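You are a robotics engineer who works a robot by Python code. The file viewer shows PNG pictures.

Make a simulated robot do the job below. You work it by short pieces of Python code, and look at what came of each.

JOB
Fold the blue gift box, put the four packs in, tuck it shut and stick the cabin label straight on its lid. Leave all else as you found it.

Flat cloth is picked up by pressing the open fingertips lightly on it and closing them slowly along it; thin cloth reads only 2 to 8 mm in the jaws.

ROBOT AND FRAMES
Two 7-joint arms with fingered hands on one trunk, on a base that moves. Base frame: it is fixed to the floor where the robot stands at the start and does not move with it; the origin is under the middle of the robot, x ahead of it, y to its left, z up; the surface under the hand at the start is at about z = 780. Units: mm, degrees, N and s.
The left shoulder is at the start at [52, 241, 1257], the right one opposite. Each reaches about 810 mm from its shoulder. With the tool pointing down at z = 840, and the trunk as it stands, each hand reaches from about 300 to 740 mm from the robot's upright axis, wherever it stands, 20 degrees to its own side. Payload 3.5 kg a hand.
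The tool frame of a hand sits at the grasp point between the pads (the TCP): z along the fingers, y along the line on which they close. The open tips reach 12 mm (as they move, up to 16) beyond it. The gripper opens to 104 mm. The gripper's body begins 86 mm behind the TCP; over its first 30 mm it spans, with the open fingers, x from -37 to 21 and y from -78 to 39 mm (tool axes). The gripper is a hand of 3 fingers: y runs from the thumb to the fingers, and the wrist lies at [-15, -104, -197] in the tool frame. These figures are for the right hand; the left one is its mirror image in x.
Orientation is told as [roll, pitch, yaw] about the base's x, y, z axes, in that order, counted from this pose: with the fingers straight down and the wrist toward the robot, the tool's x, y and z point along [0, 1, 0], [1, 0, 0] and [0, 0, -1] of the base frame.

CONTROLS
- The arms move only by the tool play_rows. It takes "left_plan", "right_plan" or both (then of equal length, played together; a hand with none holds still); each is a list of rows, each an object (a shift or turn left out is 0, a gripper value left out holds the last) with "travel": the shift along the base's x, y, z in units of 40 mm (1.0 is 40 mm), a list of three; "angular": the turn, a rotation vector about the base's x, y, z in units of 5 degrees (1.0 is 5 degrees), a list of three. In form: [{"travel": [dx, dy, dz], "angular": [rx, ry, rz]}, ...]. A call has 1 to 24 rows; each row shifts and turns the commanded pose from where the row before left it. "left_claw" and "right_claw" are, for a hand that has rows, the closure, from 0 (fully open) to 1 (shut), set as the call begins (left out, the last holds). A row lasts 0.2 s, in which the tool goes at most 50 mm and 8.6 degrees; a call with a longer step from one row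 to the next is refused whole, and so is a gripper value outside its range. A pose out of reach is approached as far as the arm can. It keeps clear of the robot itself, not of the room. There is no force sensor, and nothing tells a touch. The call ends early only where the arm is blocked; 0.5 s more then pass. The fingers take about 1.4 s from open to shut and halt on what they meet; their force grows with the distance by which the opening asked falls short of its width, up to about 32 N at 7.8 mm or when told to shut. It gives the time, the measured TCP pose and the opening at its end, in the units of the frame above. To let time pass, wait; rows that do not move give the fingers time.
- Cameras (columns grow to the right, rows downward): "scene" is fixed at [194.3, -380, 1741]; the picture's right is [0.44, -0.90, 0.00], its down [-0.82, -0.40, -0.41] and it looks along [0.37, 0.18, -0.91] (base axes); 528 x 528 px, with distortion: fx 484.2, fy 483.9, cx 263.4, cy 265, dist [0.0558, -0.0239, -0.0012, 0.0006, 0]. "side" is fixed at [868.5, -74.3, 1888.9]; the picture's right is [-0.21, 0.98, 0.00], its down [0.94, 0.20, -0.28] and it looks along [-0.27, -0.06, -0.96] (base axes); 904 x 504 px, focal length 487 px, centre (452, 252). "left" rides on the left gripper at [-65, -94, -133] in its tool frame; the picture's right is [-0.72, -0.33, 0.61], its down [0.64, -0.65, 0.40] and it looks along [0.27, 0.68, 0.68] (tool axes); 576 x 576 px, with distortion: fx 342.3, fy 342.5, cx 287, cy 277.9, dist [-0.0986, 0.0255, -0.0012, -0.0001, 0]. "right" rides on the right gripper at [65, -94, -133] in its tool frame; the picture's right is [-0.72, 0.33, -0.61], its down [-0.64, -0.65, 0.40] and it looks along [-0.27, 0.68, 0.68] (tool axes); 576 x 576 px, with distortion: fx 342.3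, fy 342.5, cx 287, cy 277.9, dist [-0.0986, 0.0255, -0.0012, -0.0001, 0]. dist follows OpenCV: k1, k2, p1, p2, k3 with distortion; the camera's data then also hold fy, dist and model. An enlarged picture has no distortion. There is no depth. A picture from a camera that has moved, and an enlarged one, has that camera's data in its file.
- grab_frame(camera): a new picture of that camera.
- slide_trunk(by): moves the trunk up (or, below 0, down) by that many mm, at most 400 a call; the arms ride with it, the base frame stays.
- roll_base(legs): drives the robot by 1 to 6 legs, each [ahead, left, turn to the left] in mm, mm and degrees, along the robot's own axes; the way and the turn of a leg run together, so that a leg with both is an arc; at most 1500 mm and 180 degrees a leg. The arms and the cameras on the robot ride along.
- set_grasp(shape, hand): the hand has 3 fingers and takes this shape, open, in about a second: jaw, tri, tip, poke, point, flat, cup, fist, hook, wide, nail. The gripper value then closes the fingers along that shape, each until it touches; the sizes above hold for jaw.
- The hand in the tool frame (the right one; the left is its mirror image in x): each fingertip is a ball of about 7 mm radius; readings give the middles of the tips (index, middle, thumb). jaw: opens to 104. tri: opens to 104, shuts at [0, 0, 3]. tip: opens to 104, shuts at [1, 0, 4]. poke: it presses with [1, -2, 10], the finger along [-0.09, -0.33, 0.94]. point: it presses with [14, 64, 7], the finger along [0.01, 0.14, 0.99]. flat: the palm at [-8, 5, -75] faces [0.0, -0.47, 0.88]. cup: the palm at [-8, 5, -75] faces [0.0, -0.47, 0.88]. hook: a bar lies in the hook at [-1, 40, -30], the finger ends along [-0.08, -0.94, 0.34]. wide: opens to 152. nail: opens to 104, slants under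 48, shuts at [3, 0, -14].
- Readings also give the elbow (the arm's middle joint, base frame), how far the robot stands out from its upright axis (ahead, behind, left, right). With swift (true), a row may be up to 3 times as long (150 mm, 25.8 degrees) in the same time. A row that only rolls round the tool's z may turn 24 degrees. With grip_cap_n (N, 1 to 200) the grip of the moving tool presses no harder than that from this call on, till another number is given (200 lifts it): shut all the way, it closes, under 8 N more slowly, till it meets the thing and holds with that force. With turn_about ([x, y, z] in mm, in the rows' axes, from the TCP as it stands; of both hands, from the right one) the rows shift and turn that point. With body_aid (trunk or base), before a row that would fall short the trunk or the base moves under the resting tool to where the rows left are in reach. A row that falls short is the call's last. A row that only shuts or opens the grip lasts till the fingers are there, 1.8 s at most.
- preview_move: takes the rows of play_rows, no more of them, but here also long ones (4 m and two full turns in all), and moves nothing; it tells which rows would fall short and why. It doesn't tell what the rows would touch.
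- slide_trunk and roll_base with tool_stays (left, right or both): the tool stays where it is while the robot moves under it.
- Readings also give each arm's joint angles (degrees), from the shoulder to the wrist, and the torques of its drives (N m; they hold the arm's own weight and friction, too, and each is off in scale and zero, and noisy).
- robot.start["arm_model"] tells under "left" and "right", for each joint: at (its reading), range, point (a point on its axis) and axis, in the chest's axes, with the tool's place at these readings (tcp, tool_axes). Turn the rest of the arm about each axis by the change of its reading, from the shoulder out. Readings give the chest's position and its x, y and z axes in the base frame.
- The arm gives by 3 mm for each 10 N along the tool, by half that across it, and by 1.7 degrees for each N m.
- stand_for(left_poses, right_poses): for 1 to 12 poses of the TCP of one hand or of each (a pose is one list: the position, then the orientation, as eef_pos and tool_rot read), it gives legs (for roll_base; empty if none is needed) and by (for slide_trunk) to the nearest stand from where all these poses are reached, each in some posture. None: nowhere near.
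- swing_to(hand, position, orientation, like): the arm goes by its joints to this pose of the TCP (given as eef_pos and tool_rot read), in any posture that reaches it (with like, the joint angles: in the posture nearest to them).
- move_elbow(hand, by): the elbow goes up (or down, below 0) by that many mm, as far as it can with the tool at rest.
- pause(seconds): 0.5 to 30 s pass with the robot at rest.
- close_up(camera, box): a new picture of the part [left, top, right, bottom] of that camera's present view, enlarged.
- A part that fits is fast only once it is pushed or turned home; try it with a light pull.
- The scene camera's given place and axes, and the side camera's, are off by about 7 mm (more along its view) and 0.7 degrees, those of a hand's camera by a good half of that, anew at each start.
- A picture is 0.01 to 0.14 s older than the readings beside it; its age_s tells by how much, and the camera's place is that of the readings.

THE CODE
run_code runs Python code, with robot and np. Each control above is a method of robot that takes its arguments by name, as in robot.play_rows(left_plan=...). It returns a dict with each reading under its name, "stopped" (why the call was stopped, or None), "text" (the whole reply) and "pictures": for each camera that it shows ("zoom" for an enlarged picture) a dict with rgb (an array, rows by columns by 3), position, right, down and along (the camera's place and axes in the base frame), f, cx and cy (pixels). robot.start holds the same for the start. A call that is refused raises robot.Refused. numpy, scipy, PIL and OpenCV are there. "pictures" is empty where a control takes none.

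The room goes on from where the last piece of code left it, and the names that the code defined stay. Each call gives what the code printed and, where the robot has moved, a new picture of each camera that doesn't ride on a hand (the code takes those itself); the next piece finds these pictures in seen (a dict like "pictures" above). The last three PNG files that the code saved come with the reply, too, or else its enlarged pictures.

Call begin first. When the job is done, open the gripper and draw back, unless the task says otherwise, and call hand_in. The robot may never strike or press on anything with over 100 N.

Request:
begin()

```text
The code runs in /workdir/runs/start0.
time_s: 0.0
left_eef_pos: [528.2, 94.5, 1155.2]
left_tool_rot: [0.0, 0.1, 0.0]
left_opening: 103.9
left_shape: jaw
left_fingertips: [[-6.4, 56.9, 3.1], [10.7, 58.9, 4.8], [0.1, -59.2, 1.8]]
left_joint angles: [73.3, 14.9, -41.9, 103.4, 34.3, -115.1, 49.4]
left_joint torques: [13.48, -2.1, 4.6, 2.35, -0.3, 0.19, 0.06]
left_elbow: [336.8, 300.9, 1164.3]
right_eef_pos: [448.3, -370.7, 1016.1]
right_tool_rot: [0.0, 0.0, 0.0]
right_opening: 103.5
right_shape: jaw
right_fingertips: [[6.6, 58.2, 3.2], [-11.0, 58.9, 3.7], [-0.1, -59.3, 0.9]]
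right_joint angles: [17.0, 43.3, 7.0, 122.6, 42.0, -93.6, 17.2]
right_joint torques: [7.33, 6.67, 3.77, 2.39, -0.3, 0.45, 0.09]
right_elbow: [125.1, -446.7, 1049.3]
trunk travel left (down, up): [-353.0, 401.0]
robot x, y, heading: [0.6, 1.6, -0.2]
stands out: [604.0, 240.0, 367.0, 523.0]
chest position: [31.7, -0.1, 1257.1]
chest axes: [[0.996, 0.0, -0.0891], [0.0, 1.0, 0.0], [0.0891, 0.0, 0.996]]
at 0 s; pictures: scene, side
```

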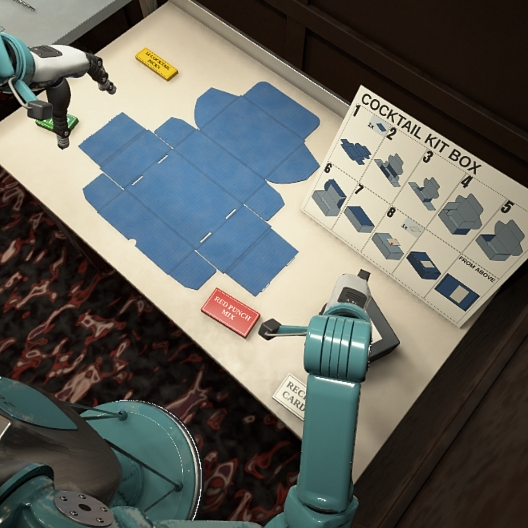

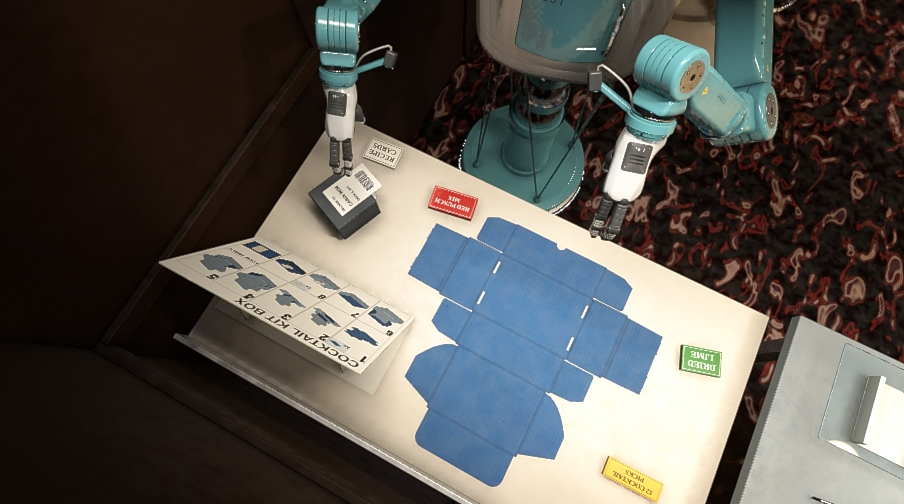

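```python
from PIL import Image
print(robot.start.keys())
print(robot.start['arm_model'])
def sv(p,name): Image.fromarray(p['rgb'].astype('uint8')).save(name)
r=robot.close_up(camera='scene',box=[295,80,528,330]); sv(r['pictures']['zoom'],'a.png'); print(r['pictures']['zoom']['rgb'].shape)
r=robot.close_up(camera='scene',box=[60,60,340,340]); sv(r['pictures']['zoom'],'b.png')
r=robot.close_up(camera='side',box=[390,200,690,500]); sv(r['pictures']['zoom'],'c.png')
print({k:v for k,v in r['pictures']['zoom'].items() if k!='rgb'})
```

```text
dict_keys(['stopped', 'text', 'time_s', 'left_eef_pos', 'left_tool_rot', 'left_opening', 'left_shape', 'left_fingertips', 'left_joint angles', 'left_joint torques', 'left_elbow', 'right_eef_pos', 'right_tool_rot', 'right_opening', 'right_shape', 'right_fingertips', 'right_joint angles', 'right_joint torques', 'right_elbow', 'trunk travel left (down, up)', 'robot x, y, heading', 'stands out', 'chest position', 'chest axes', 'pictures', 'arm_model'])
{'left': {'at': [73.31, 14.91, -41.93, 103.41, 34.26, -115.1, 49.43], 'range': [[-66.0, 170.0], [-23.0, 147.0], [-147.0, 147.0], [2.0, 144.0], [-164.0, 164.0], [-115.0, 115.0], [-172.0, 172.0]], 'point': [[20.0, 173.5, 0.0], [20.0, 240.5, 0.0], [103.8, 263.8, -25.1], [310.0, 299.6, -64.6], [352.1, 241.2, -4.8], [381.1, 111.0, 129.6], [418.0, 111.0, 88.7]], 'axis': [[0.0, -1.0, 0.0], [0.2871, 0.0, 0.9579], [-0.9256, -0.2573, 0.2775], [-0.0085, -0.7189, -0.6951], [-0.1533, 0.6879, -0.7095], [-0.5633, -0.6507, -0.5091], [-0.6702, -0.0005, 0.7422]], 'slides': [False, False, False, False, False, False, False], 'tcp': [502.6, 96.0, -57.7], 'tool_axes': [[-0.0006, 1.0, 0.0001], [0.9961, 0.0006, 0.0886], [0.0886, 0.0002, -0.9961]]}, 'right': {'at': [16.96, 43.33, 6.99, 122.56, 42.0, -93.62, 17.15],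 'range': [[-66.0, 170.0], [-23.0, 147.0], [-147.0, 147.0], [2.0, 144.0], [-164.0, 164.0], [-115.0, 115.0], [-172.0, 172.0]], 'point': [[20.0, -173.5, 0.0], [20.0, -240.5, 0.0], [39.2, -302.6, -63.0], [110.6, -450.0, -199.2], [189.3, -441.8, -149.3], [315.3, -386.0, -19.4], [352.1, -386.0, -60.2]], 'axis': [[0.0, -1.0, 0.0], [-0.9565, 0.0, -0.2918], [0.2122, -0.6862, -0.6958], [-0.3152, -0.722, 0.6159], [0.6653, 0.2947, 0.6859], [0.2187, -0.9554, 0.1984], [0.6704, -0.0006, -0.742]], 'slides': [False, False, False, False, False, False, False], 'tcp': [436.8, -371.0, -206.6], 'tool_axes': [[0.0001, 1.0, -0.0007], [0.996, -0.0001, 0.0889], [0.0889, -0.0007, -0.996]]}}
(528, 528, 3)
{'position': array([ 868.5,  -74.3, 1888.9]), 'right': array([-0.2075,  0.9782,  0.    ]), 'down': array([ 0.94  ,  0.1994, -0.2769]), 'along': array([-0.2709, -0.0575, -0.9609]), 'f': 817.4, 'cx': 304.2, 'cy': 87.4, 'age_s': 0.123}
at 0 s; pictures: a.png, b.png, c.png
```

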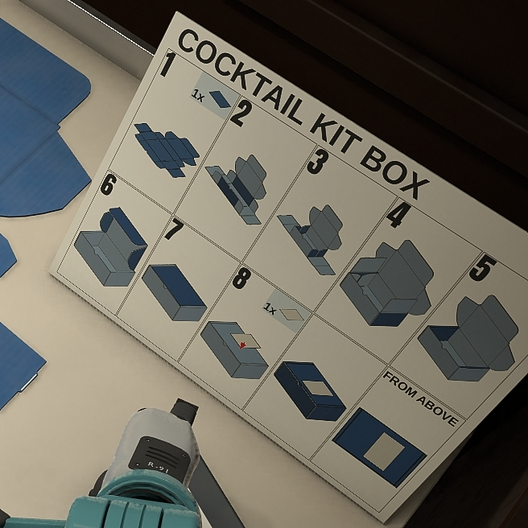

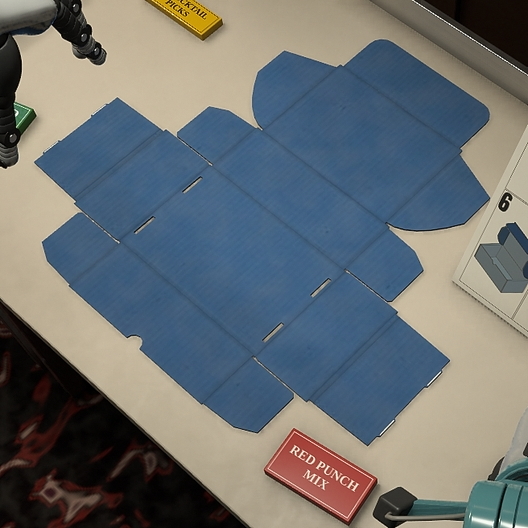

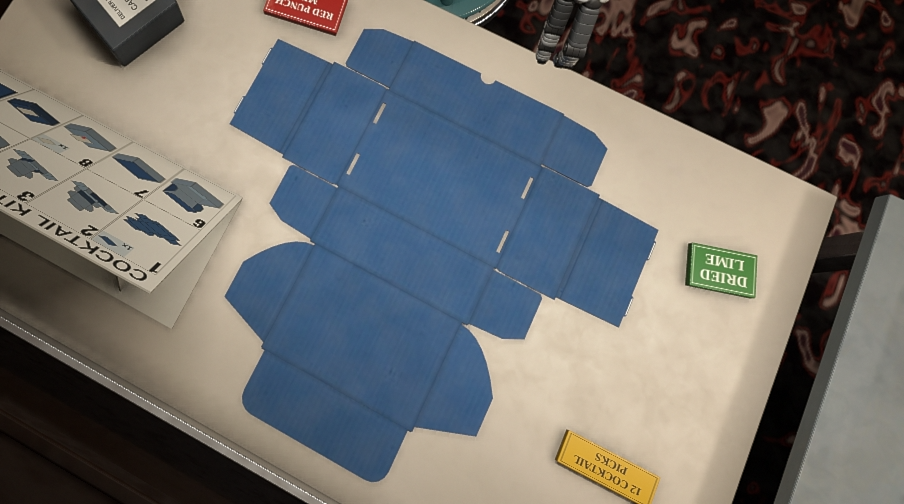

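```python
r=robot.close_up(camera='scene',box=[335,105,440,210]); sv(r['pictures']['zoom'],'a.png')
r=robot.close_up(camera='scene',box=[425,165,528,268]); sv(r['pictures']['zoom'],'b.png')
r=robot.close_up(camera='scene',box=[305,170,415,280]); sv(r['pictures']['zoom'],'c.png')
```

```text
at 0 s; pictures: a.png, b.png, c.png
```

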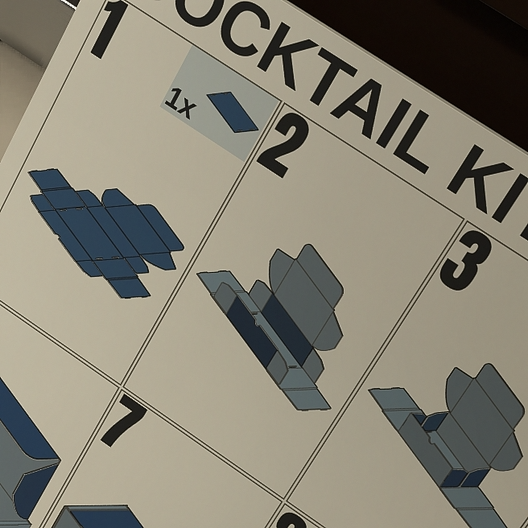

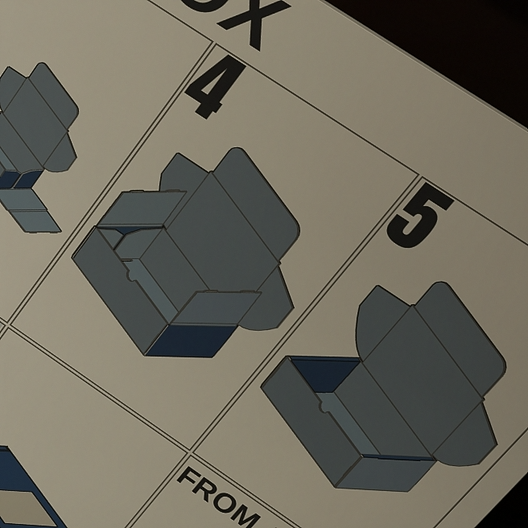

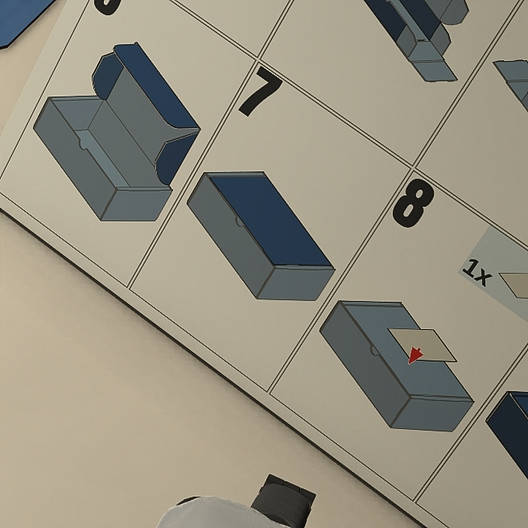

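```python
r=robot.close_up(camera='scene',box=[395,230,495,330]); sv(r['pictures']['zoom'],'a.png')
r=robot.close_up(camera='side',box=[290,130,450,250]); sv(r['pictures']['zoom'],'b.png')
r=robot.grab_frame(camera='right'); sv(r['pictures']['right'],'c.png')
```

```text
at 0 s; pictures: a.png, b.png, c.png
```

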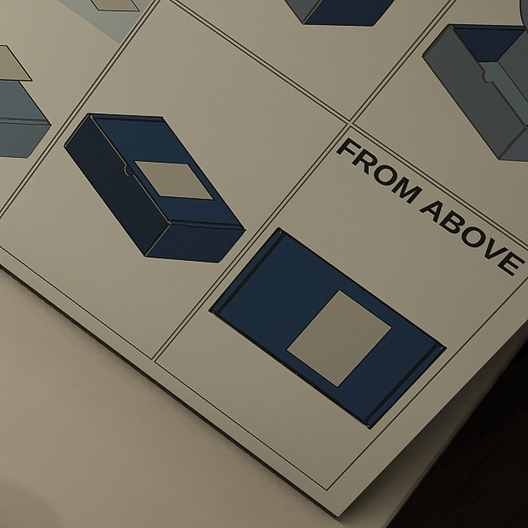

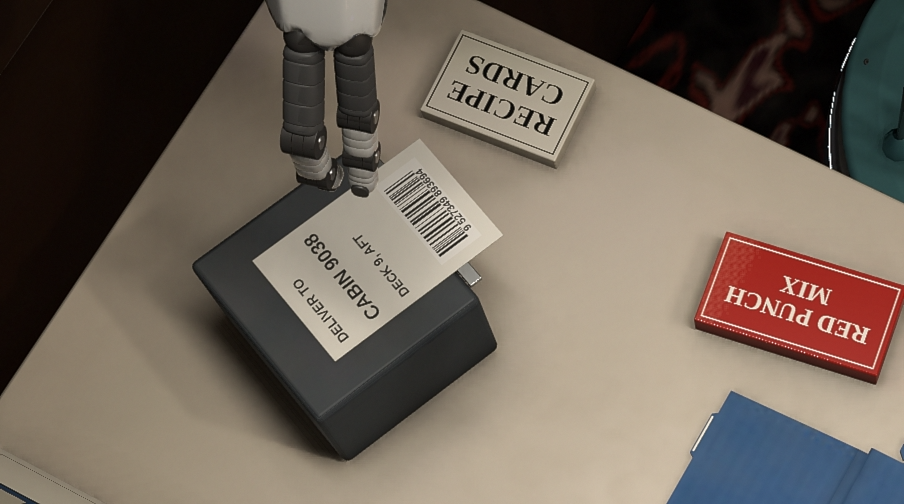

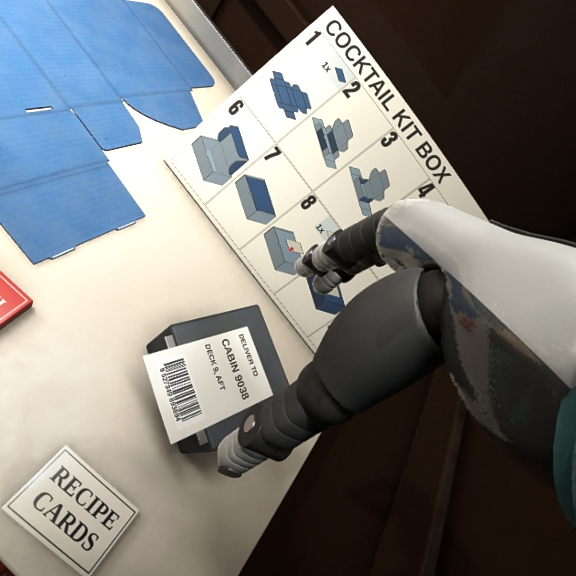

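```python
import cv2
from scipy.spatial.transform import Rotation as Rot
def camR(p): return np.array([p['right'],p['down'],p['along']],float)
def proj(p,P):
    P=np.atleast_2d(np.array(P,float)); Q=(P-np.array(p['position']))@camR(p).T
    x=Q[:,0]/Q[:,2]; y=Q[:,1]/Q[:,2]
    d=p.get('dist',None)
    if d is not None:
        k1,k2,p1,p2,k3=d; r2=x*x+y*y; k=1+k1*r2+k2*r2**2+k3*r2**3
        x,y=x*k+2*p1*x*y+p2*(r2+2*x*x), y*k+p1*(r2+2*y*y)+2*p2*x*y
    return np.stack([x*p['f']+p['cx'],y*p.get('fy',p['f'])+p['cy']],1)
def ray(p,uv):
    K=np.array([[p['f'],0,p['cx']],[0,p.get('fy',p['f']),p['cy']],[0,0,1]],float)
    d=p.get('dist',None)
    xy=cv2.undistortPoints(np.array(uv,float).reshape(-1,1,2),K,np.array(d if d is not None else [0]*5,float)).reshape(-1,2)
    D=np.c_[xy,np.ones(len(xy))]@camR(p)
    return D/np.linalg.norm(D,axis=1,keepdims=True)
def onz(p,uv,z):
    D=ray(p,uv); o=np.array(p['position'],float); t=(z-o[2])/D[:,2]
    return o+D*t[:,None]
def tri(obs):
    A=np.zeros((3,3)); b=np.zeros(3)
    for p,uv in obs:
        d=ray(p,[uv])[0]; M=np.eye(3)-np.outer(d,d); A+=M; b+=M@np.array(p['position'])
    X=np.linalg.solve(A,b)
    return X,[np.linalg.norm(np.cross(X-np.array(p['position']),ray(p,[uv])[0])) for p,uv in obs]
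def ortho(p,x0,x1,y0,y1,z,s=1.0,grid=50):
    # picture: up=+x, left=+y
    W=int((y1-y0)*s);H=int((x1-x0)*s)
    uu,vv=np.meshgrid(np.arange(W),np.arange(H))
    P=np.stack([x1-vv.ravel()/s,y1-uu.ravel()/s,np.full(W*H,z)],1)
    m=proj(p,P).astype('float32').reshape(H,W,2)
    im=cv2.remap(p['rgb'].astype('uint8'),m[...,0],m[...,1],cv2.INTER_CUBIC)
    if grid:
        for x in range(int(np.ceil(x0/grid))*grid,int(x1),grid):
            v=int((x1-x)*s); cv2.line(im,(0,v),(8,v),(255,255,0),1); cv2.putText(im,str(x),(10,v+4),0,0.35,(255,255,0),1)
        for y in range(int(np.ceil(y0/grid))*grid,int(y1),grid):
            u=int((y1-y)*s); cv2.line(im,(u,0),(u,8),(255,255,0),1); cv2.putText(im,str(y),(u-10,20),0,0.35,(255,255,0),1)
    return im
def si(im,name): Image.fromarray(im).save(name)
S0=robot.start['pictures']
for k,p in S0.items(): print(k,{a:b for a,b in p.items() if a!='rgb'})
si(ortho(S0['scene'],200,1100,-650,650,780,0.8),'a.png')
si(ortho(S0['side'],200,1100,-650,650,780,0.8),'b.png')
r=robot.grab_frame(camera='left'); L0=r['pictures']['left']; sv(L0,'c.png')
```

```text
scene {'position': array([ 194.3, -380. , 1741. ]), 'right': array([ 0.4438, -0.8961,  0.    ]), 'down': array([-0.8173, -0.4048, -0.4101]), 'along': array([ 0.3675,  0.182 , -0.912 ]), 'f': 484.2, 'cx': 263.4, 'cy': 265.0, 'fy': 483.9, 'dist': array([ 0.0558, -0.0239, -0.0012,  0.0006,  0.    ]), 'model': 'radial', 'age_s': 0.137}
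right {'position': array([ 354.6, -306.5, 1147. ]), 'right': array([ 0.3255, -0.7185,  0.6146]), 'down': array([-0.653 , -0.641 , -0.4035]), 'along': array([ 0.6839, -0.2699, -0.6778]), 'f': 342.3, 'cx': 287.0, 'cy': 277.9, 'fy': 342.5, 'dist': array([-0.0986,  0.0255, -0.0012, -0.0001,  0.    ]), 'model': 'radial', 'age_s': 0.116}
left {'position': array([ 434.4,   32.8, 1288. ]), 'right': array([-0.3268, -0.7189, -0.6135]), 'down': array([-0.6534,  0.6409, -0.4029]), 'along': array([ 0.6828,  0.2692, -0.6791]), 'f': 342.3, 'cx': 287.0, 'cy': 277.9, 'fy': 342.5, 'dist': array([-0.0986,  0.0255, -0.0012, -0.0001,  0.    ]), 'model': 'radial', 'age_s': 0.11}
side {'position': array([ 868.5,  -74.3, 1888.9]), 'right': array([-0.2075,  0.9782,  0.    ]), 'down': array([ 0.94  ,  0.1994, -0.2769]), 'along': array([-0.2709, -0.0575, -0.9609]), 'f': 486.6, 'cx': 452.0, 'cy': 252.0, 'age_s': 0.123}
at 0 s; pictures: a.png, b.png, c.png
```

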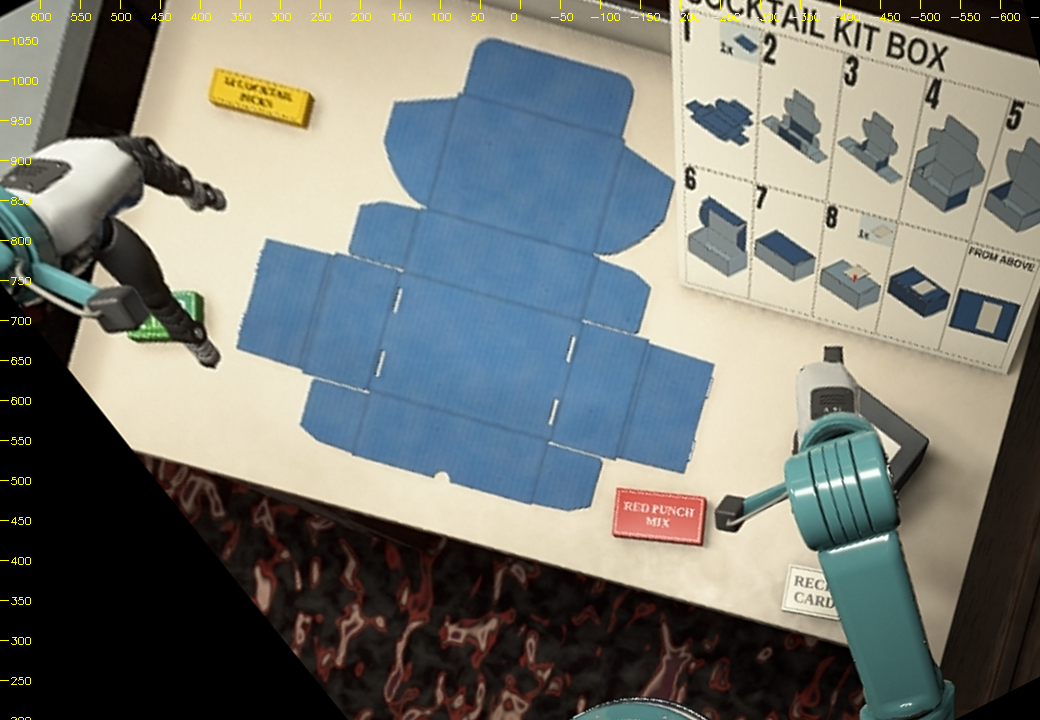

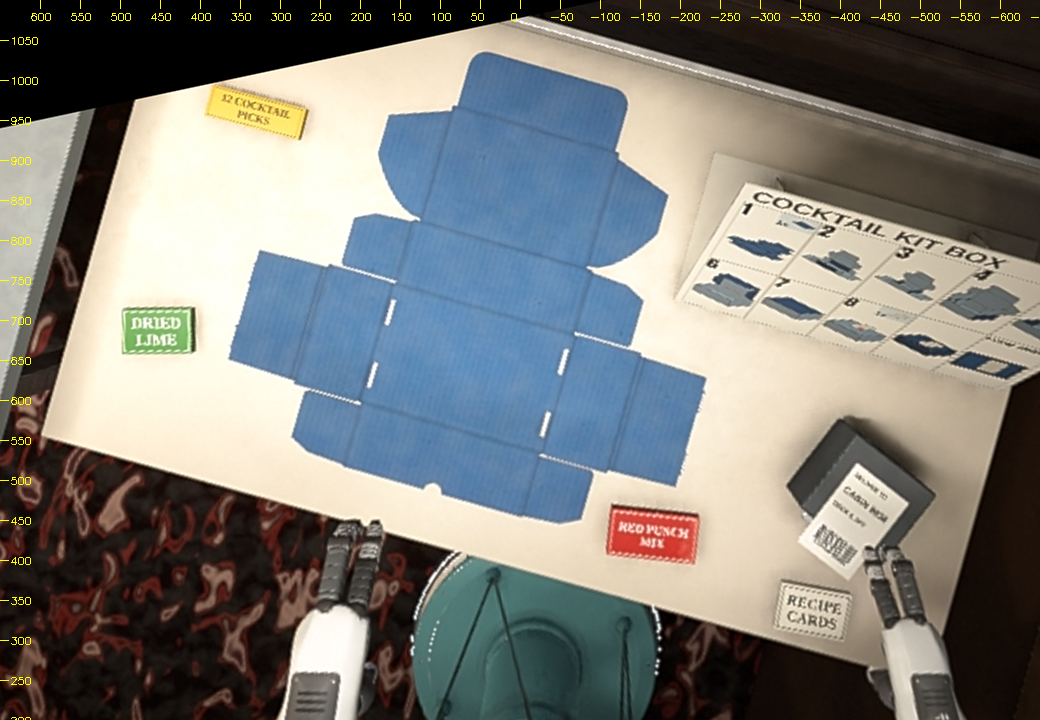

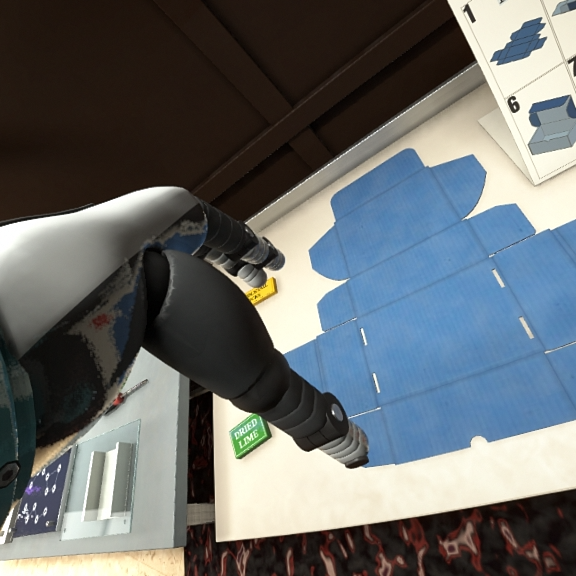

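```python
import time
r=robot.close_up(camera='left',box=[280,140,576,480]); sv(r['pictures']['zoom'],'a.png')
r=robot.close_up(camera='right',box=[0,0,280,280]); sv(r['pictures']['zoom'],'b.png')
r=robot.close_up(camera='scene',box=[180,170,310,300]); sv(r['pictures']['zoom'],'c.png')
print(r['text'])
```

```text
4.07 times; it has an f, cx and cy of its own
at 0 s; pictures: a.png, b.png, c.png
```

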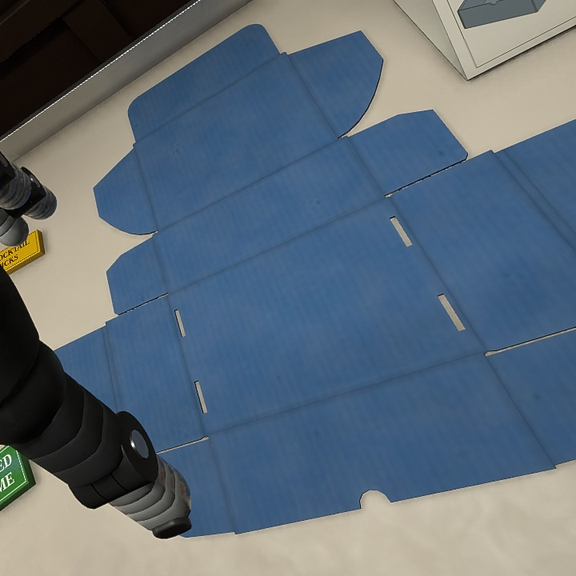

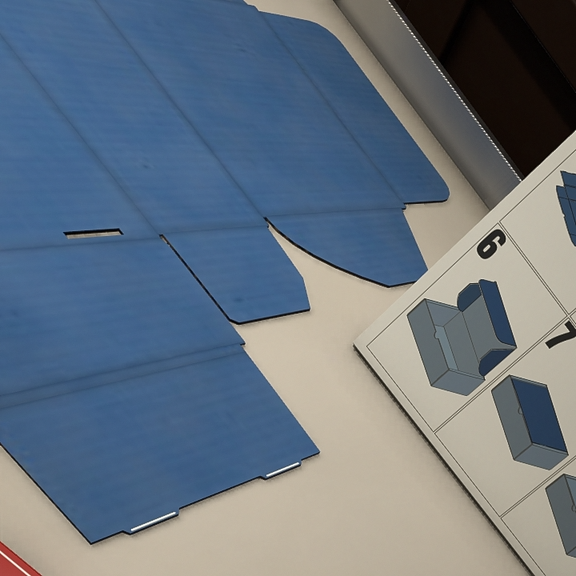

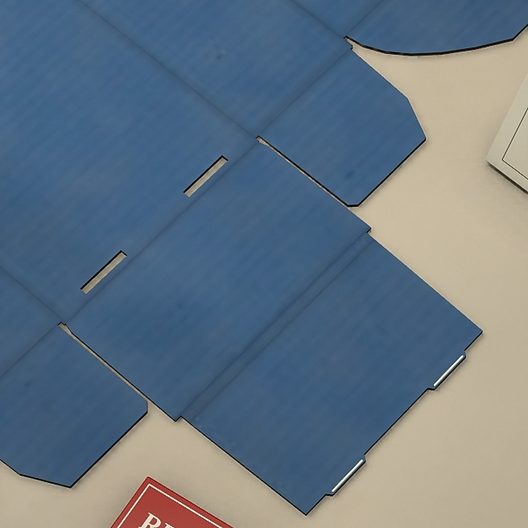

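```python
R0=np.array([[0,1,0],[1,0,0],[0,0,-1]],float)
def rpy2R(r): return Rot.from_euler('xyz',r,degrees=True).as_matrix()@R0
def R2rpy(R): return Rot.from_matrix(R@R0.T).as_euler('xyz',degrees=True)
ST=dict(robot.start)
def upd(r):
    for k,v in r.items():
        if k not in('pictures',): ST[k]=v
    if r.get('stopped'): print('STOPPED:',r['stopped'])
    return r
def pose(h): return np.array(ST[h+'_eef_pos'],float),rpy2R(ST[h+'_tool_rot'])
def rows_between(p0,Ra,p1,Rb,n):
    d=(np.array(p1)-p0)/n/40; w=Rot.from_matrix(Rb@Ra.T).as_rotvec(degrees=True)/n/5
    return [{'travel':[float(x) for x in d],'angular':[float(x) for x in w]} for _ in range(n)]
p,R=pose('right')
r=upd(robot.play_rows(right_plan=rows_between(p,R,p+[-30,40,100],R,4)))
print(r['text'])
print(r['pictures'].keys())
r=upd(robot.roll_base(legs=[[0,0,-15],[0,225,0]]))
print(r['text'])
```

```text
STOPPED: stopped in row 4 (right hand): the arm was blocked; the commanded pose is now the measured one
time_s: 1.2
left_eef_pos: [526.8, 98.3, 1156.4]
left_tool_rot: [-0.1, 0.1, 0.0]
left_opening: 103.9
left_shape: jaw
left_fingertips: [[-6.4, 56.9, 3.1], [10.7, 58.9, 4.8], [0.1, -59.2, 1.8]]
left_joint angles: [73.3, 14.9, -41.9, 103.5, 34.2, -115.1, 49.5]
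left_joint torques: [13.48, -1.83, 4.68, 2.43, -0.29, 0.12, 0.07]
left_elbow: [335.5, 299.6, 1168.5]
right_eef_pos: [430.8, -341.5, 1067.9]
right_tool_rot: [0.0, 0.1, 0.0]
right_opening: 103.6
right_shape: jaw
right_fingertips: [[6.6, 58.2, 3.2], [-11.0, 58.9, 3.7], [-0.1, -59.3, 0.9]]
right_joint angles: [25.3, 49.1, 2.6, 129.4, 48.9, -101.6, 27.9]
right_joint torques: [8.07, 7.03, 4.22, 1.49, -0.49, 0.36, 0.11]
right_elbow: [146.7, -469.2, 1080.8]
right joints allow a turn about the tool's z of: [120.0, -210.0]
trunk travel left (down, up): [-352.0, 402.0]
robot x, y, heading: [0.6, 1.7, -0.2]
stands out: [603.0, 240.0, 369.0, 544.0]
chest position: [31.2, 2.0, 1258.3]
chest axes: [[0.9961, -0.0002, -0.0887], [0.0, 1.0, -0.0025], [0.0887, 0.0025, 0.9961]]
stopped in row 4 (right hand): the arm was blocked; the commanded pose is now the measured one
dict_keys([])
STOPPED: stopped in leg 1: the robot was blocked; the commanded pose is now the measured one
time_s: 4.5
left_eef_pos: [528.2, 96.8, 1155.1]
left_tool_rot: [-0.1, 0.0, -0.2]
left_opening: 103.9
left_shape: jaw
left_fingertips: [[-6.4, 56.9, 3.1], [10.7, 58.9, 4.8], [0.1, -59.2, 1.8]]
left_joint angles: [73.3, 14.8, -42.0, 103.5, 34.2, -115.1, 49.5]
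left_joint torques: [13.44, -2.04, 4.89, 2.57, -0.31, 0.21, 0.06]
left_elbow: [339.5, 296.8, 1168.3]
right_eef_pos: [430.6, -341.6, 1068.2]
right_tool_rot: [0.1, 0.1, -0.2]
right_opening: 103.6
right_shape: jaw
right_fingertips: [[6.6, 58.2, 3.2], [-11.0, 58.9, 3.7], [-0.1, -59.3, 0.9]]
right_joint angles: [25.3, 48.9, 2.5, 129.5, 48.8, -101.6, 28.0]
right_joint torques: [7.25, 8.14, 4.13, 1.3, -0.4, 0.41, 0.08]
right_elbow: [145.5, -470.1, 1080.9]
trunk travel left (down, up): [-352.0, 402.0]
robot x, y, heading: [1.1, 1.9, -0.4]
stands out: [603.0, 240.0, 369.0, 543.0]
chest position: [32.4, 4.4, 1257.8]
chest axes: [[0.996, -0.0037, -0.0893], [0.0035, 1.0, -0.0023], [0.0893, 0.002, 0.996]]
stopped in leg 1: the robot was blocked; the commanded pose is now the measured one
at 5 s; pictures: scene, side
```

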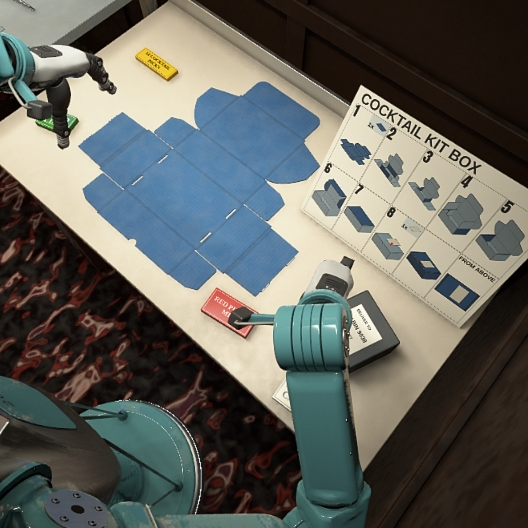

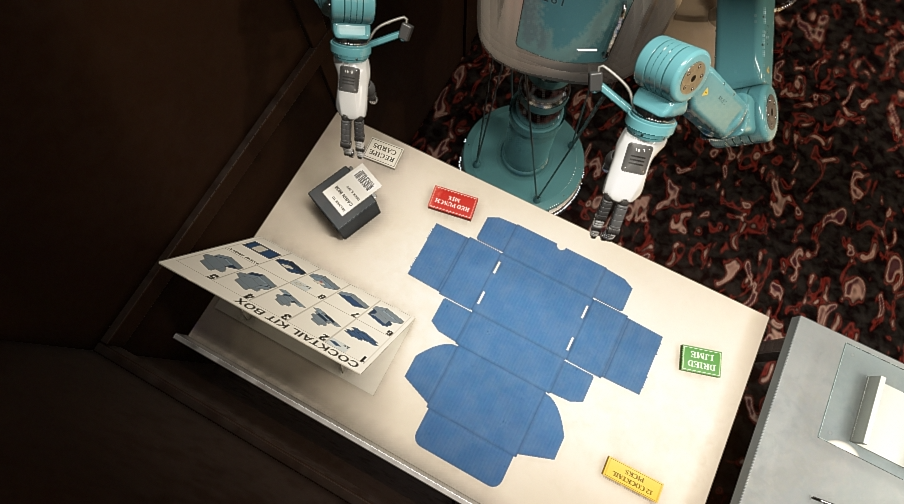

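```python
r=upd(robot.roll_base(legs=[[55,218,0]]))
print(r['stopped'],r['robot x, y, heading'])
if not r['stopped']:
    r=upd(robot.roll_base(legs=[[0,0,-14.6]]))
print(r['text'])
```

```text
None [57.5, 218.9, -0.2]
time_s: 7.9
left_eef_pos: [592.3, 174.3, 1156.0]
left_tool_rot: [0.0, 0.0, -14.9]
left_opening: 103.9
left_shape: jaw
left_fingertips: [[-6.4, 56.9, 3.1], [10.7, 58.9, 4.8], [0.1, -59.2, 1.8]]
left_joint angles: [73.3, 14.8, -42.0, 103.4, 34.2, -115.2, 49.5]
left_joint torques: [13.19, -1.83, 4.88, 2.53, -0.22, 0.31, 0.08]
left_elbow: [459.0, 420.6, 1163.4]
right_eef_pos: [385.8, -224.7, 1067.7]
right_tool_rot: [0.2, 0.1, -14.9]
right_opening: 103.6
right_shape: jaw
right_fingertips: [[6.6, 58.2, 3.2], [-11.0, 58.9, 3.7], [-0.1, -59.3, 0.9]]
right_joint angles: [25.3, 49.0, 2.6, 129.5, 48.8, -101.6, 28.0]
right_joint torques: [7.97, 6.89, 3.71, 1.17, -0.47, 0.31, 0.12]
right_elbow: [78.6, -272.9, 1081.9]
trunk travel left (down, up): [-352.0, 402.0]
robot x, y, heading: [58.9, 217.4, -15.1]
stands out: [604.0, 240.0, 367.0, 545.0]
chest position: [87.5, 209.1, 1257.5]
chest axes: [[0.9623, -0.2567, -0.0895], [0.2577, 0.9662, -0.0004], [0.0866, -0.0227, 0.996]]
at 8 s; pictures: scene, side
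```

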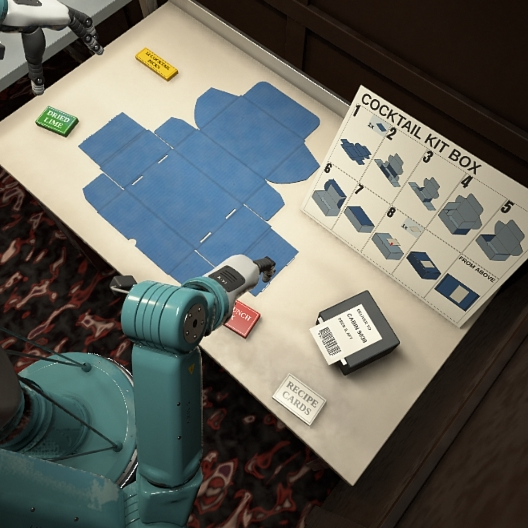

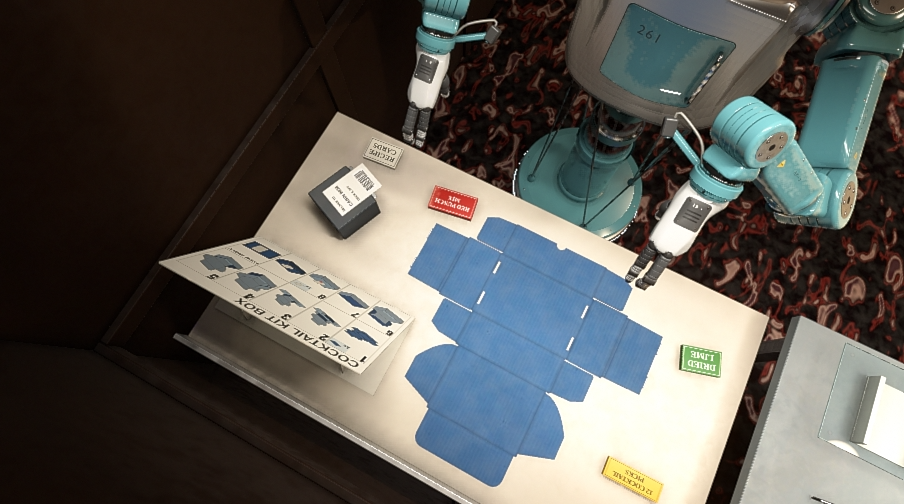

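```python
TH=-15.0
RT=Rot.from_euler('z',TH,degrees=True).as_matrix(); OT=np.array([58.9,217.4,0])
def toT(p): return (np.array(p,float)-OT)@RT
def toB(p): return np.array(p,float)@RT.T+OT
def pose(h): return toT(ST[h+'_eef_pos']),RT.T@rpy2R(ST[h+'_tool_rot'])
def Rr(roll=0,pitch=0,yaw=0): return rpy2R([roll,pitch,yaw])
def camT(p):
    q=dict(p); q['position']=toT(p['position'])
    for k in('right','down','along'): q[k]=np.array(p[k])@RT
    return q
def row(pa,Ra,pb,Rb):
    d=RT@(np.array(pb,float)-pa)/40; w=RT@Rot.from_matrix(Rb@Ra.T).as_rotvec(degrees=True)/5
    return {'travel':[float(x) for x in d],'angular':[float(x) for x in w]}
def interp(pa,Ra,pb,Rb,n):
    w=Rot.from_matrix(Rb@Ra.T).as_rotvec()
    return [(pa+(np.array(pb,float)-pa)*i/n, Rot.from_rotvec(w*i/n).as_matrix()@Ra) for i in range(1,n+1)]
def nsteps(pa,Ra,pb,Rb,step,astep=7.5):
    return max(1,int(np.ceil(np.linalg.norm(np.array(pb)-pa)/step)),int(np.ceil(np.degrees(Rot.from_matrix(Rb@Ra.T).magnitude())/astep)))
CMD={h:pose(h) for h in('left','right')}
def sync(h=None):
    for k in([h] if h else('left','right')): CMD[k]=pose(k)
def show(hs=('left','right')):
    for h in hs:
        p,R=pose(h); print(h,'p',p.round(1),'rpy',R2rpy(R).round(1),'err',(p-CMD[h][0]).round(1),'open',ST[h+'_opening'],'q',ST[h+'_joint angles'],'el',toT(ST[h+'_elbow']).round(0))
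def play(paths,claws={},**kw):
    n=max(len(v) for v in paths.values()); first=True
    paths={h:list(v)+[v[-1]]*(n-len(v)) for h,v in paths.items()}
    for i in range(0,n,24):
        a={}
        for h,v in paths.items():
            prev=CMD[h]; rows=[]
            for q in v[i:i+24]: rows.append(row(prev[0],prev[1],q[0],q[1])); prev=q
            a[h+'_plan']=rows
            if h in claws and claws[h] is not None: a[h+'_claw']=float(claws[h])
        r=upd(robot.play_rows(**a,**kw))
        if r['stopped']:
            sync(); return False
        for h,v in paths.items(): CMD[h]=(np.array(v[i:i+24][-1][0],float),v[i:i+24][-1][1])
    return True
def mv(L=None,R=None,step=35,astep=7.5,lc=None,rc=None,n=None,**kw):
    tg={h:t for h,t in(('left',L),('right',R)) if t is not None}
    tg={h:(np.array(t[0],float) if t[0] is not None else CMD[h][0], t[1] if t[1] is not None else CMD[h][1]) for h,t in tg.items()}
    N=max(nsteps(*CMD[h],*t,step,astep) for h,t in tg.items()); N=max(N,n or 1)
    return play({h:interp(*CMD[h],*t,N) for h,t in tg.items()},{'left':lc,'right':rc},**kw)
def prev(h,targets):
    rows=[];pr=CMD[h]
    for t in targets: rows.append(row(pr[0],pr[1],t[0],t[1])); pr=(np.array(t[0],float),t[1])
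    return robot.preview_move(**{h+'_plan':rows})['text']
def grab(c):
    p=camT(robot.grab_frame(camera=c)['pictures'][c]); p['cam']=c; return p
def zoom(c,box):
    p=camT(robot.close_up(camera=c,box=[int(x) for x in box])['pictures']['zoom']); p['cam']=c; return p
show()
sc=grab('scene'); sd=grab('side')
si(ortho(sd,300,1100,-750,550,780,0.8),'a.png')
print(prev('left',[([480,150,1000],Rr(0,0,-30))]))
print(prev('right',[([480,-150,1000],Rr(0,0,30))]))
```

```text
left p [ 526.4   96.4 1156. ] rpy [0.  0.  0.1] err [0. 0. 0.] open 103.9 q [73.3, 14.8, -42.0, 103.4, 34.2, -115.2, 49.5] el [ 334.  300. 1163.]
right p [ 430.2 -342.4 1067.7] rpy [0.2 0.1 0.1] err [0. 0. 0.] open 103.6 q [25.3, 49.0, 2.6, 129.5, 48.8, -101.6, 28.0] el [ 146. -468. 1082.]
every row is in reach
left fingertips at the last pose, as now bent (base frame): [[597.0, 193.0, 997.0], [610.0, 204.0, 996.0], [519.0, 280.0, 998.0]]
every row is in reach
right fingertips at the last pose, as now bent (base frame): [[538.0, -31.0, 996.0], [544.0, -47.0, 995.0], [427.0, -67.0, 997.0]]
at 8 s; pictures: scene, side, a.png
```

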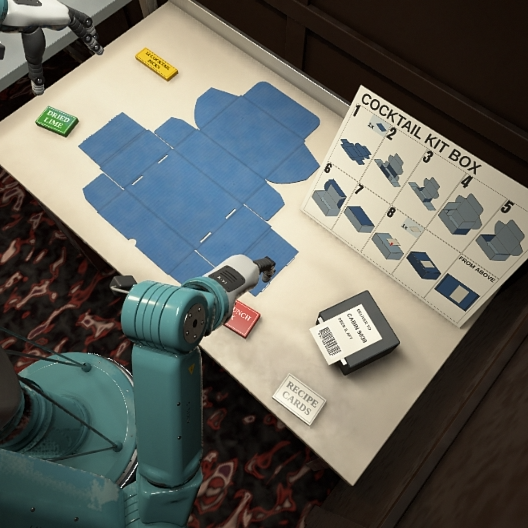

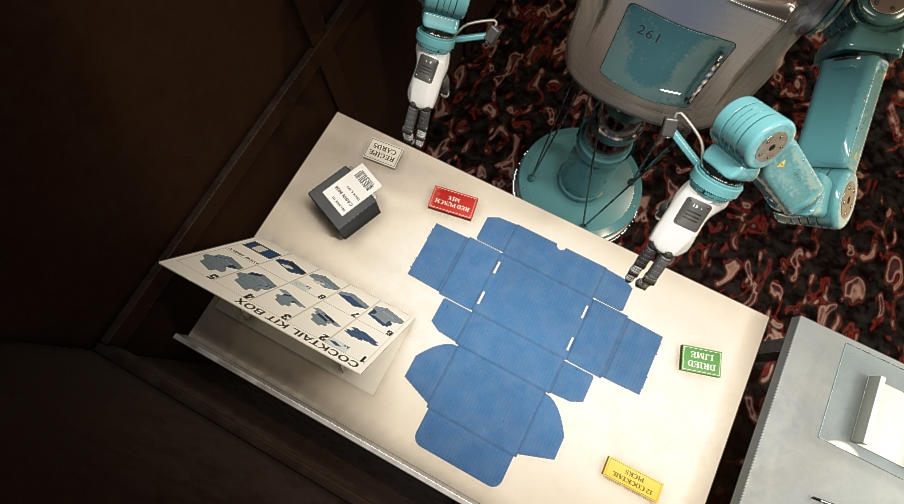

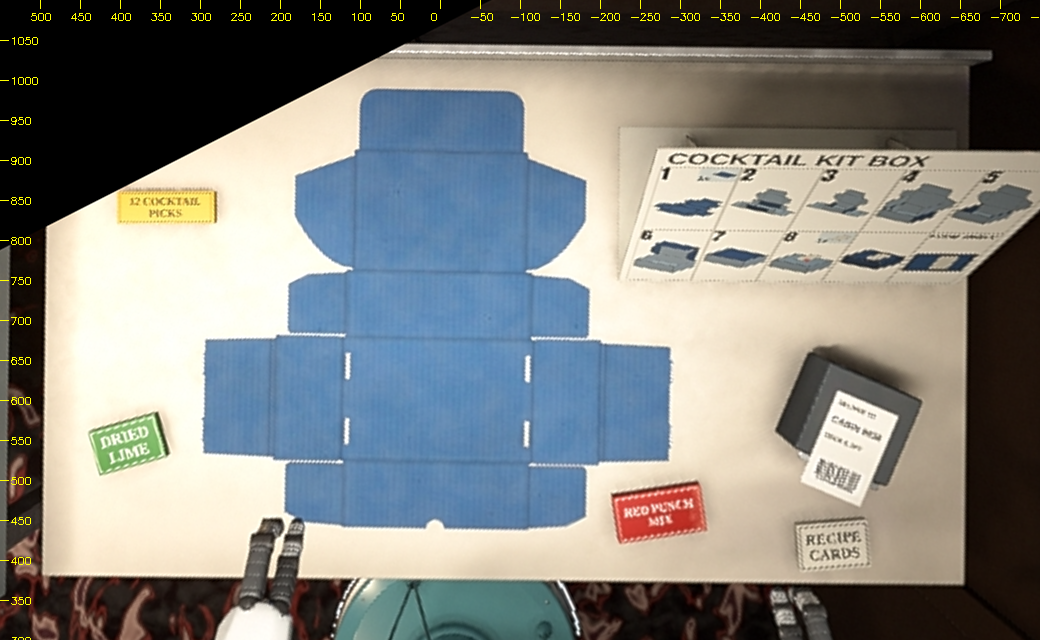

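```python
VIEWS=[]
def snap(c,quad=True):
    p=grab(c)
    if c in('left','right'): p['tool']=pose(c)
    VIEWS.append(p); return p
mv(L=([470,180,1000],Rr(0,0,-15)),R=([470,-180,1000],Rr(0,0,15)),step=25)
show()
a=snap('left'); b=snap('right')
si(np.hstack([a['rgb'],b['rgb']]).astype('uint8'),'a.png')
mv(L=([520,200,900],Rr(0,0,-45)),R=([520,-200,900],Rr(0,0,45)),step=25)
show()
a=snap('left'); b=snap('right')
si(np.hstack([a['rgb'],b['rgb']]).astype('uint8'),'b.png')
```

```text
left p [469.3 179.  999.8] rpy [  0.   -0.2 -15.2] err [-0.7 -1.  -0.2] open 103.9 q [50.8, 46.3, -49.1, 123.2, 41.3, -83.1, 44.0] el [ 223.  444. 1115.]
right p [ 470.5 -181.1  998.5] rpy [ 0.   0.4 14.7] err [ 0.5 -1.1 -1.5] open 103.6 q [36.8, 32.7, -29.0, 122.6, 33.0, -94.7, 29.3] el [ 209. -391. 1047.]
left p [519.7 199.1 900.6] rpy [  0.2  -0.1 -44.9] err [-0.3 -0.9  0.6] open 103.9 q [49.2, 44.9, -54.1, 93.9, 64.1, -55.1, -8.1] el [ 223.  439. 1103.]
right p [ 521.6 -200.   899.2] rpy [ 0.2  0.  45.1] err [ 1.6 -0.  -0.8] open 103.6 q [37.1, 34.9, -32.1, 93.4, 56.0, -67.9, -17.0] el [ 207. -398. 1050.]
at 11 s; pictures: scene, side, a.png, b.png
```

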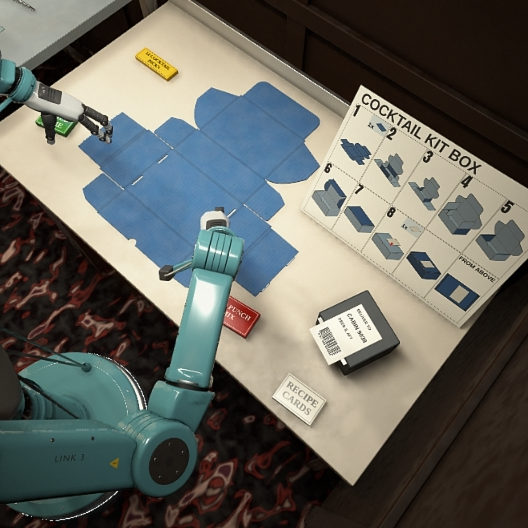

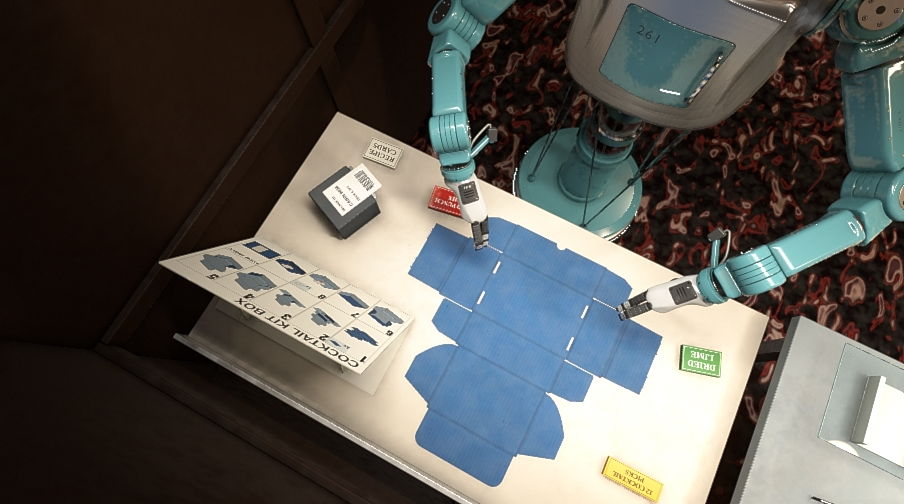

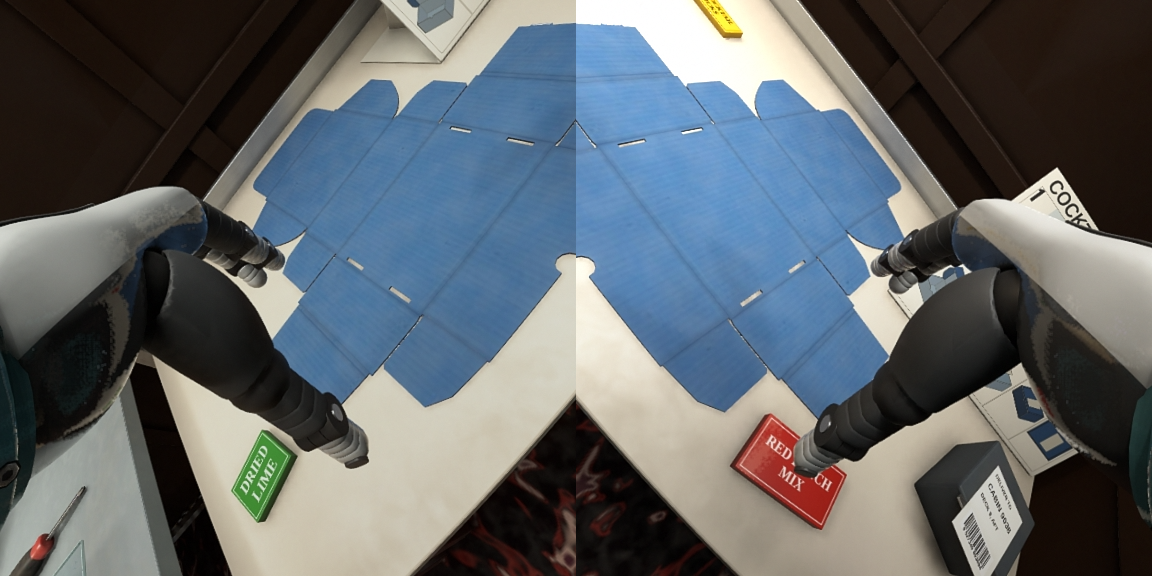

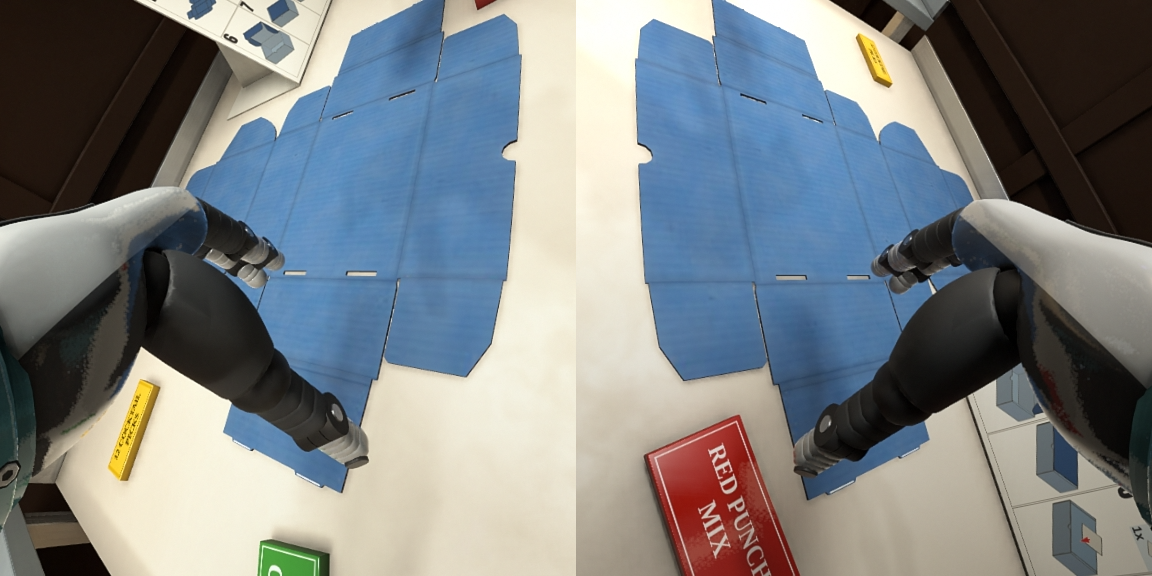

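```python
ims=[]
for (x,y,z,ro,pi,ya) in [(600,110,900,0,0,-20),(470,90,880,0,0,0),(430,110,860,0,-15,-20),(560,130,1000,0,15,-50),(640,220,900,0,0,-70)]:
    mv(L=([x,y,z],Rr(ro,pi,ya)),R=([x,-y,z],Rr(-ro,pi,-ya)),step=25)
    show()
    a=snap('left'); b=snap('right')
    ims.append(np.hstack([a['rgb'],b['rgb']]).astype('uint8'))
si(np.vstack(ims[:2]),'a.png'); si(np.vstack(ims[2:4]),'b.png'); si(ims[4],'c.png')
```

```text
left p [598.8 108.6 901.7] rpy [  0.   -0.2 -19.9] err [-1.2 -1.4  1.7] open 103.9 q [55.7, 21.7, -55.6, 77.6, 35.7, -62.1, 25.2] el [ 284.  332. 1084.]
right p [ 600.  -110.1  899.4] rpy [ 0.2  0.  20.2] err [ 0.  -0.1 -0.6] open 103.6 q [47.2, 13.8, -37.4, 76.7, 26.5, -68.2, 12.8] el [ 264. -296. 1052.]
left p [469.6  90.1 879.9] rpy [-0.1 -0.1  0.1] err [-0.4  0.1 -0.1] open 103.9 q [39.5, 24.3, -58.4, 108.6, 10.1, -86.2, 60.5] el [ 223.  345. 1030.]
right p [469.3 -91.5 878.6] rpy [-0.1 -0.1 -0.2] err [-0.7 -1.5 -1.4] open 103.6 q [26.3, 13.8, -41.0, 108.2, -0.6, -87.4, 43.0] el [ 180. -291.  987.]
left p [428.5 110.4 860.3] rpy [  0.1 -14.8 -20.1] err [-1.5  0.4  0.3] open 103.9 q [28.5, 41.6, -62.8, 120.0, -2.2, -57.7, 57.1] el [ 161.  421. 1038.]
right p [ 430.5 -109.9  858.6] rpy [  0.1 -15.1  20.2] err [ 0.5  0.1 -1.4] open 103.6 q [13.0, 32.4, -43.4, 119.4, -0.3, -56.4, 37.9] el [ 107. -385.  996.]
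left p [ 558.2  128.7 1000.7] rpy [ -0.1  15.  -50. ] err [-1.8 -1.3  0.7] open 103.9 q [75.9, 25.9, -64.9, 75.9, 71.3, -79.1, -6.0] el [ 319.  351. 1172.]
right p [ 559.6 -130.2  998.2] rpy [ 0.2 15.3 50.3] err [-0.4 -0.2 -1.8] open 103.6 q [67.1, 20.3, -47.7, 74.9, 58.9, -88.8, -11.3] el [ 314. -325. 1137.]
left p [630.7 212.1 907.2] rpy [ -0.2   1.3 -68.6] err [-9.3 -7.9  7.2] open 103.9 q [76.4, 11.9, -52.7, 12.9, 89.8, -69.8, -80.1] el [ 340.  284. 1176.]
right p [ 631.3 -213.2  908.2] rpy [ 0.1  1.  68.5] err [-8.7  6.8  8.2] open 103.6 q [75.1, 11.0, -38.2, 13.1, 76.0, -71.3, -80.4] el [ 341. -280. 1175.]
at 20 s; pictures: scene, side, a.png, b.png, c.png
```

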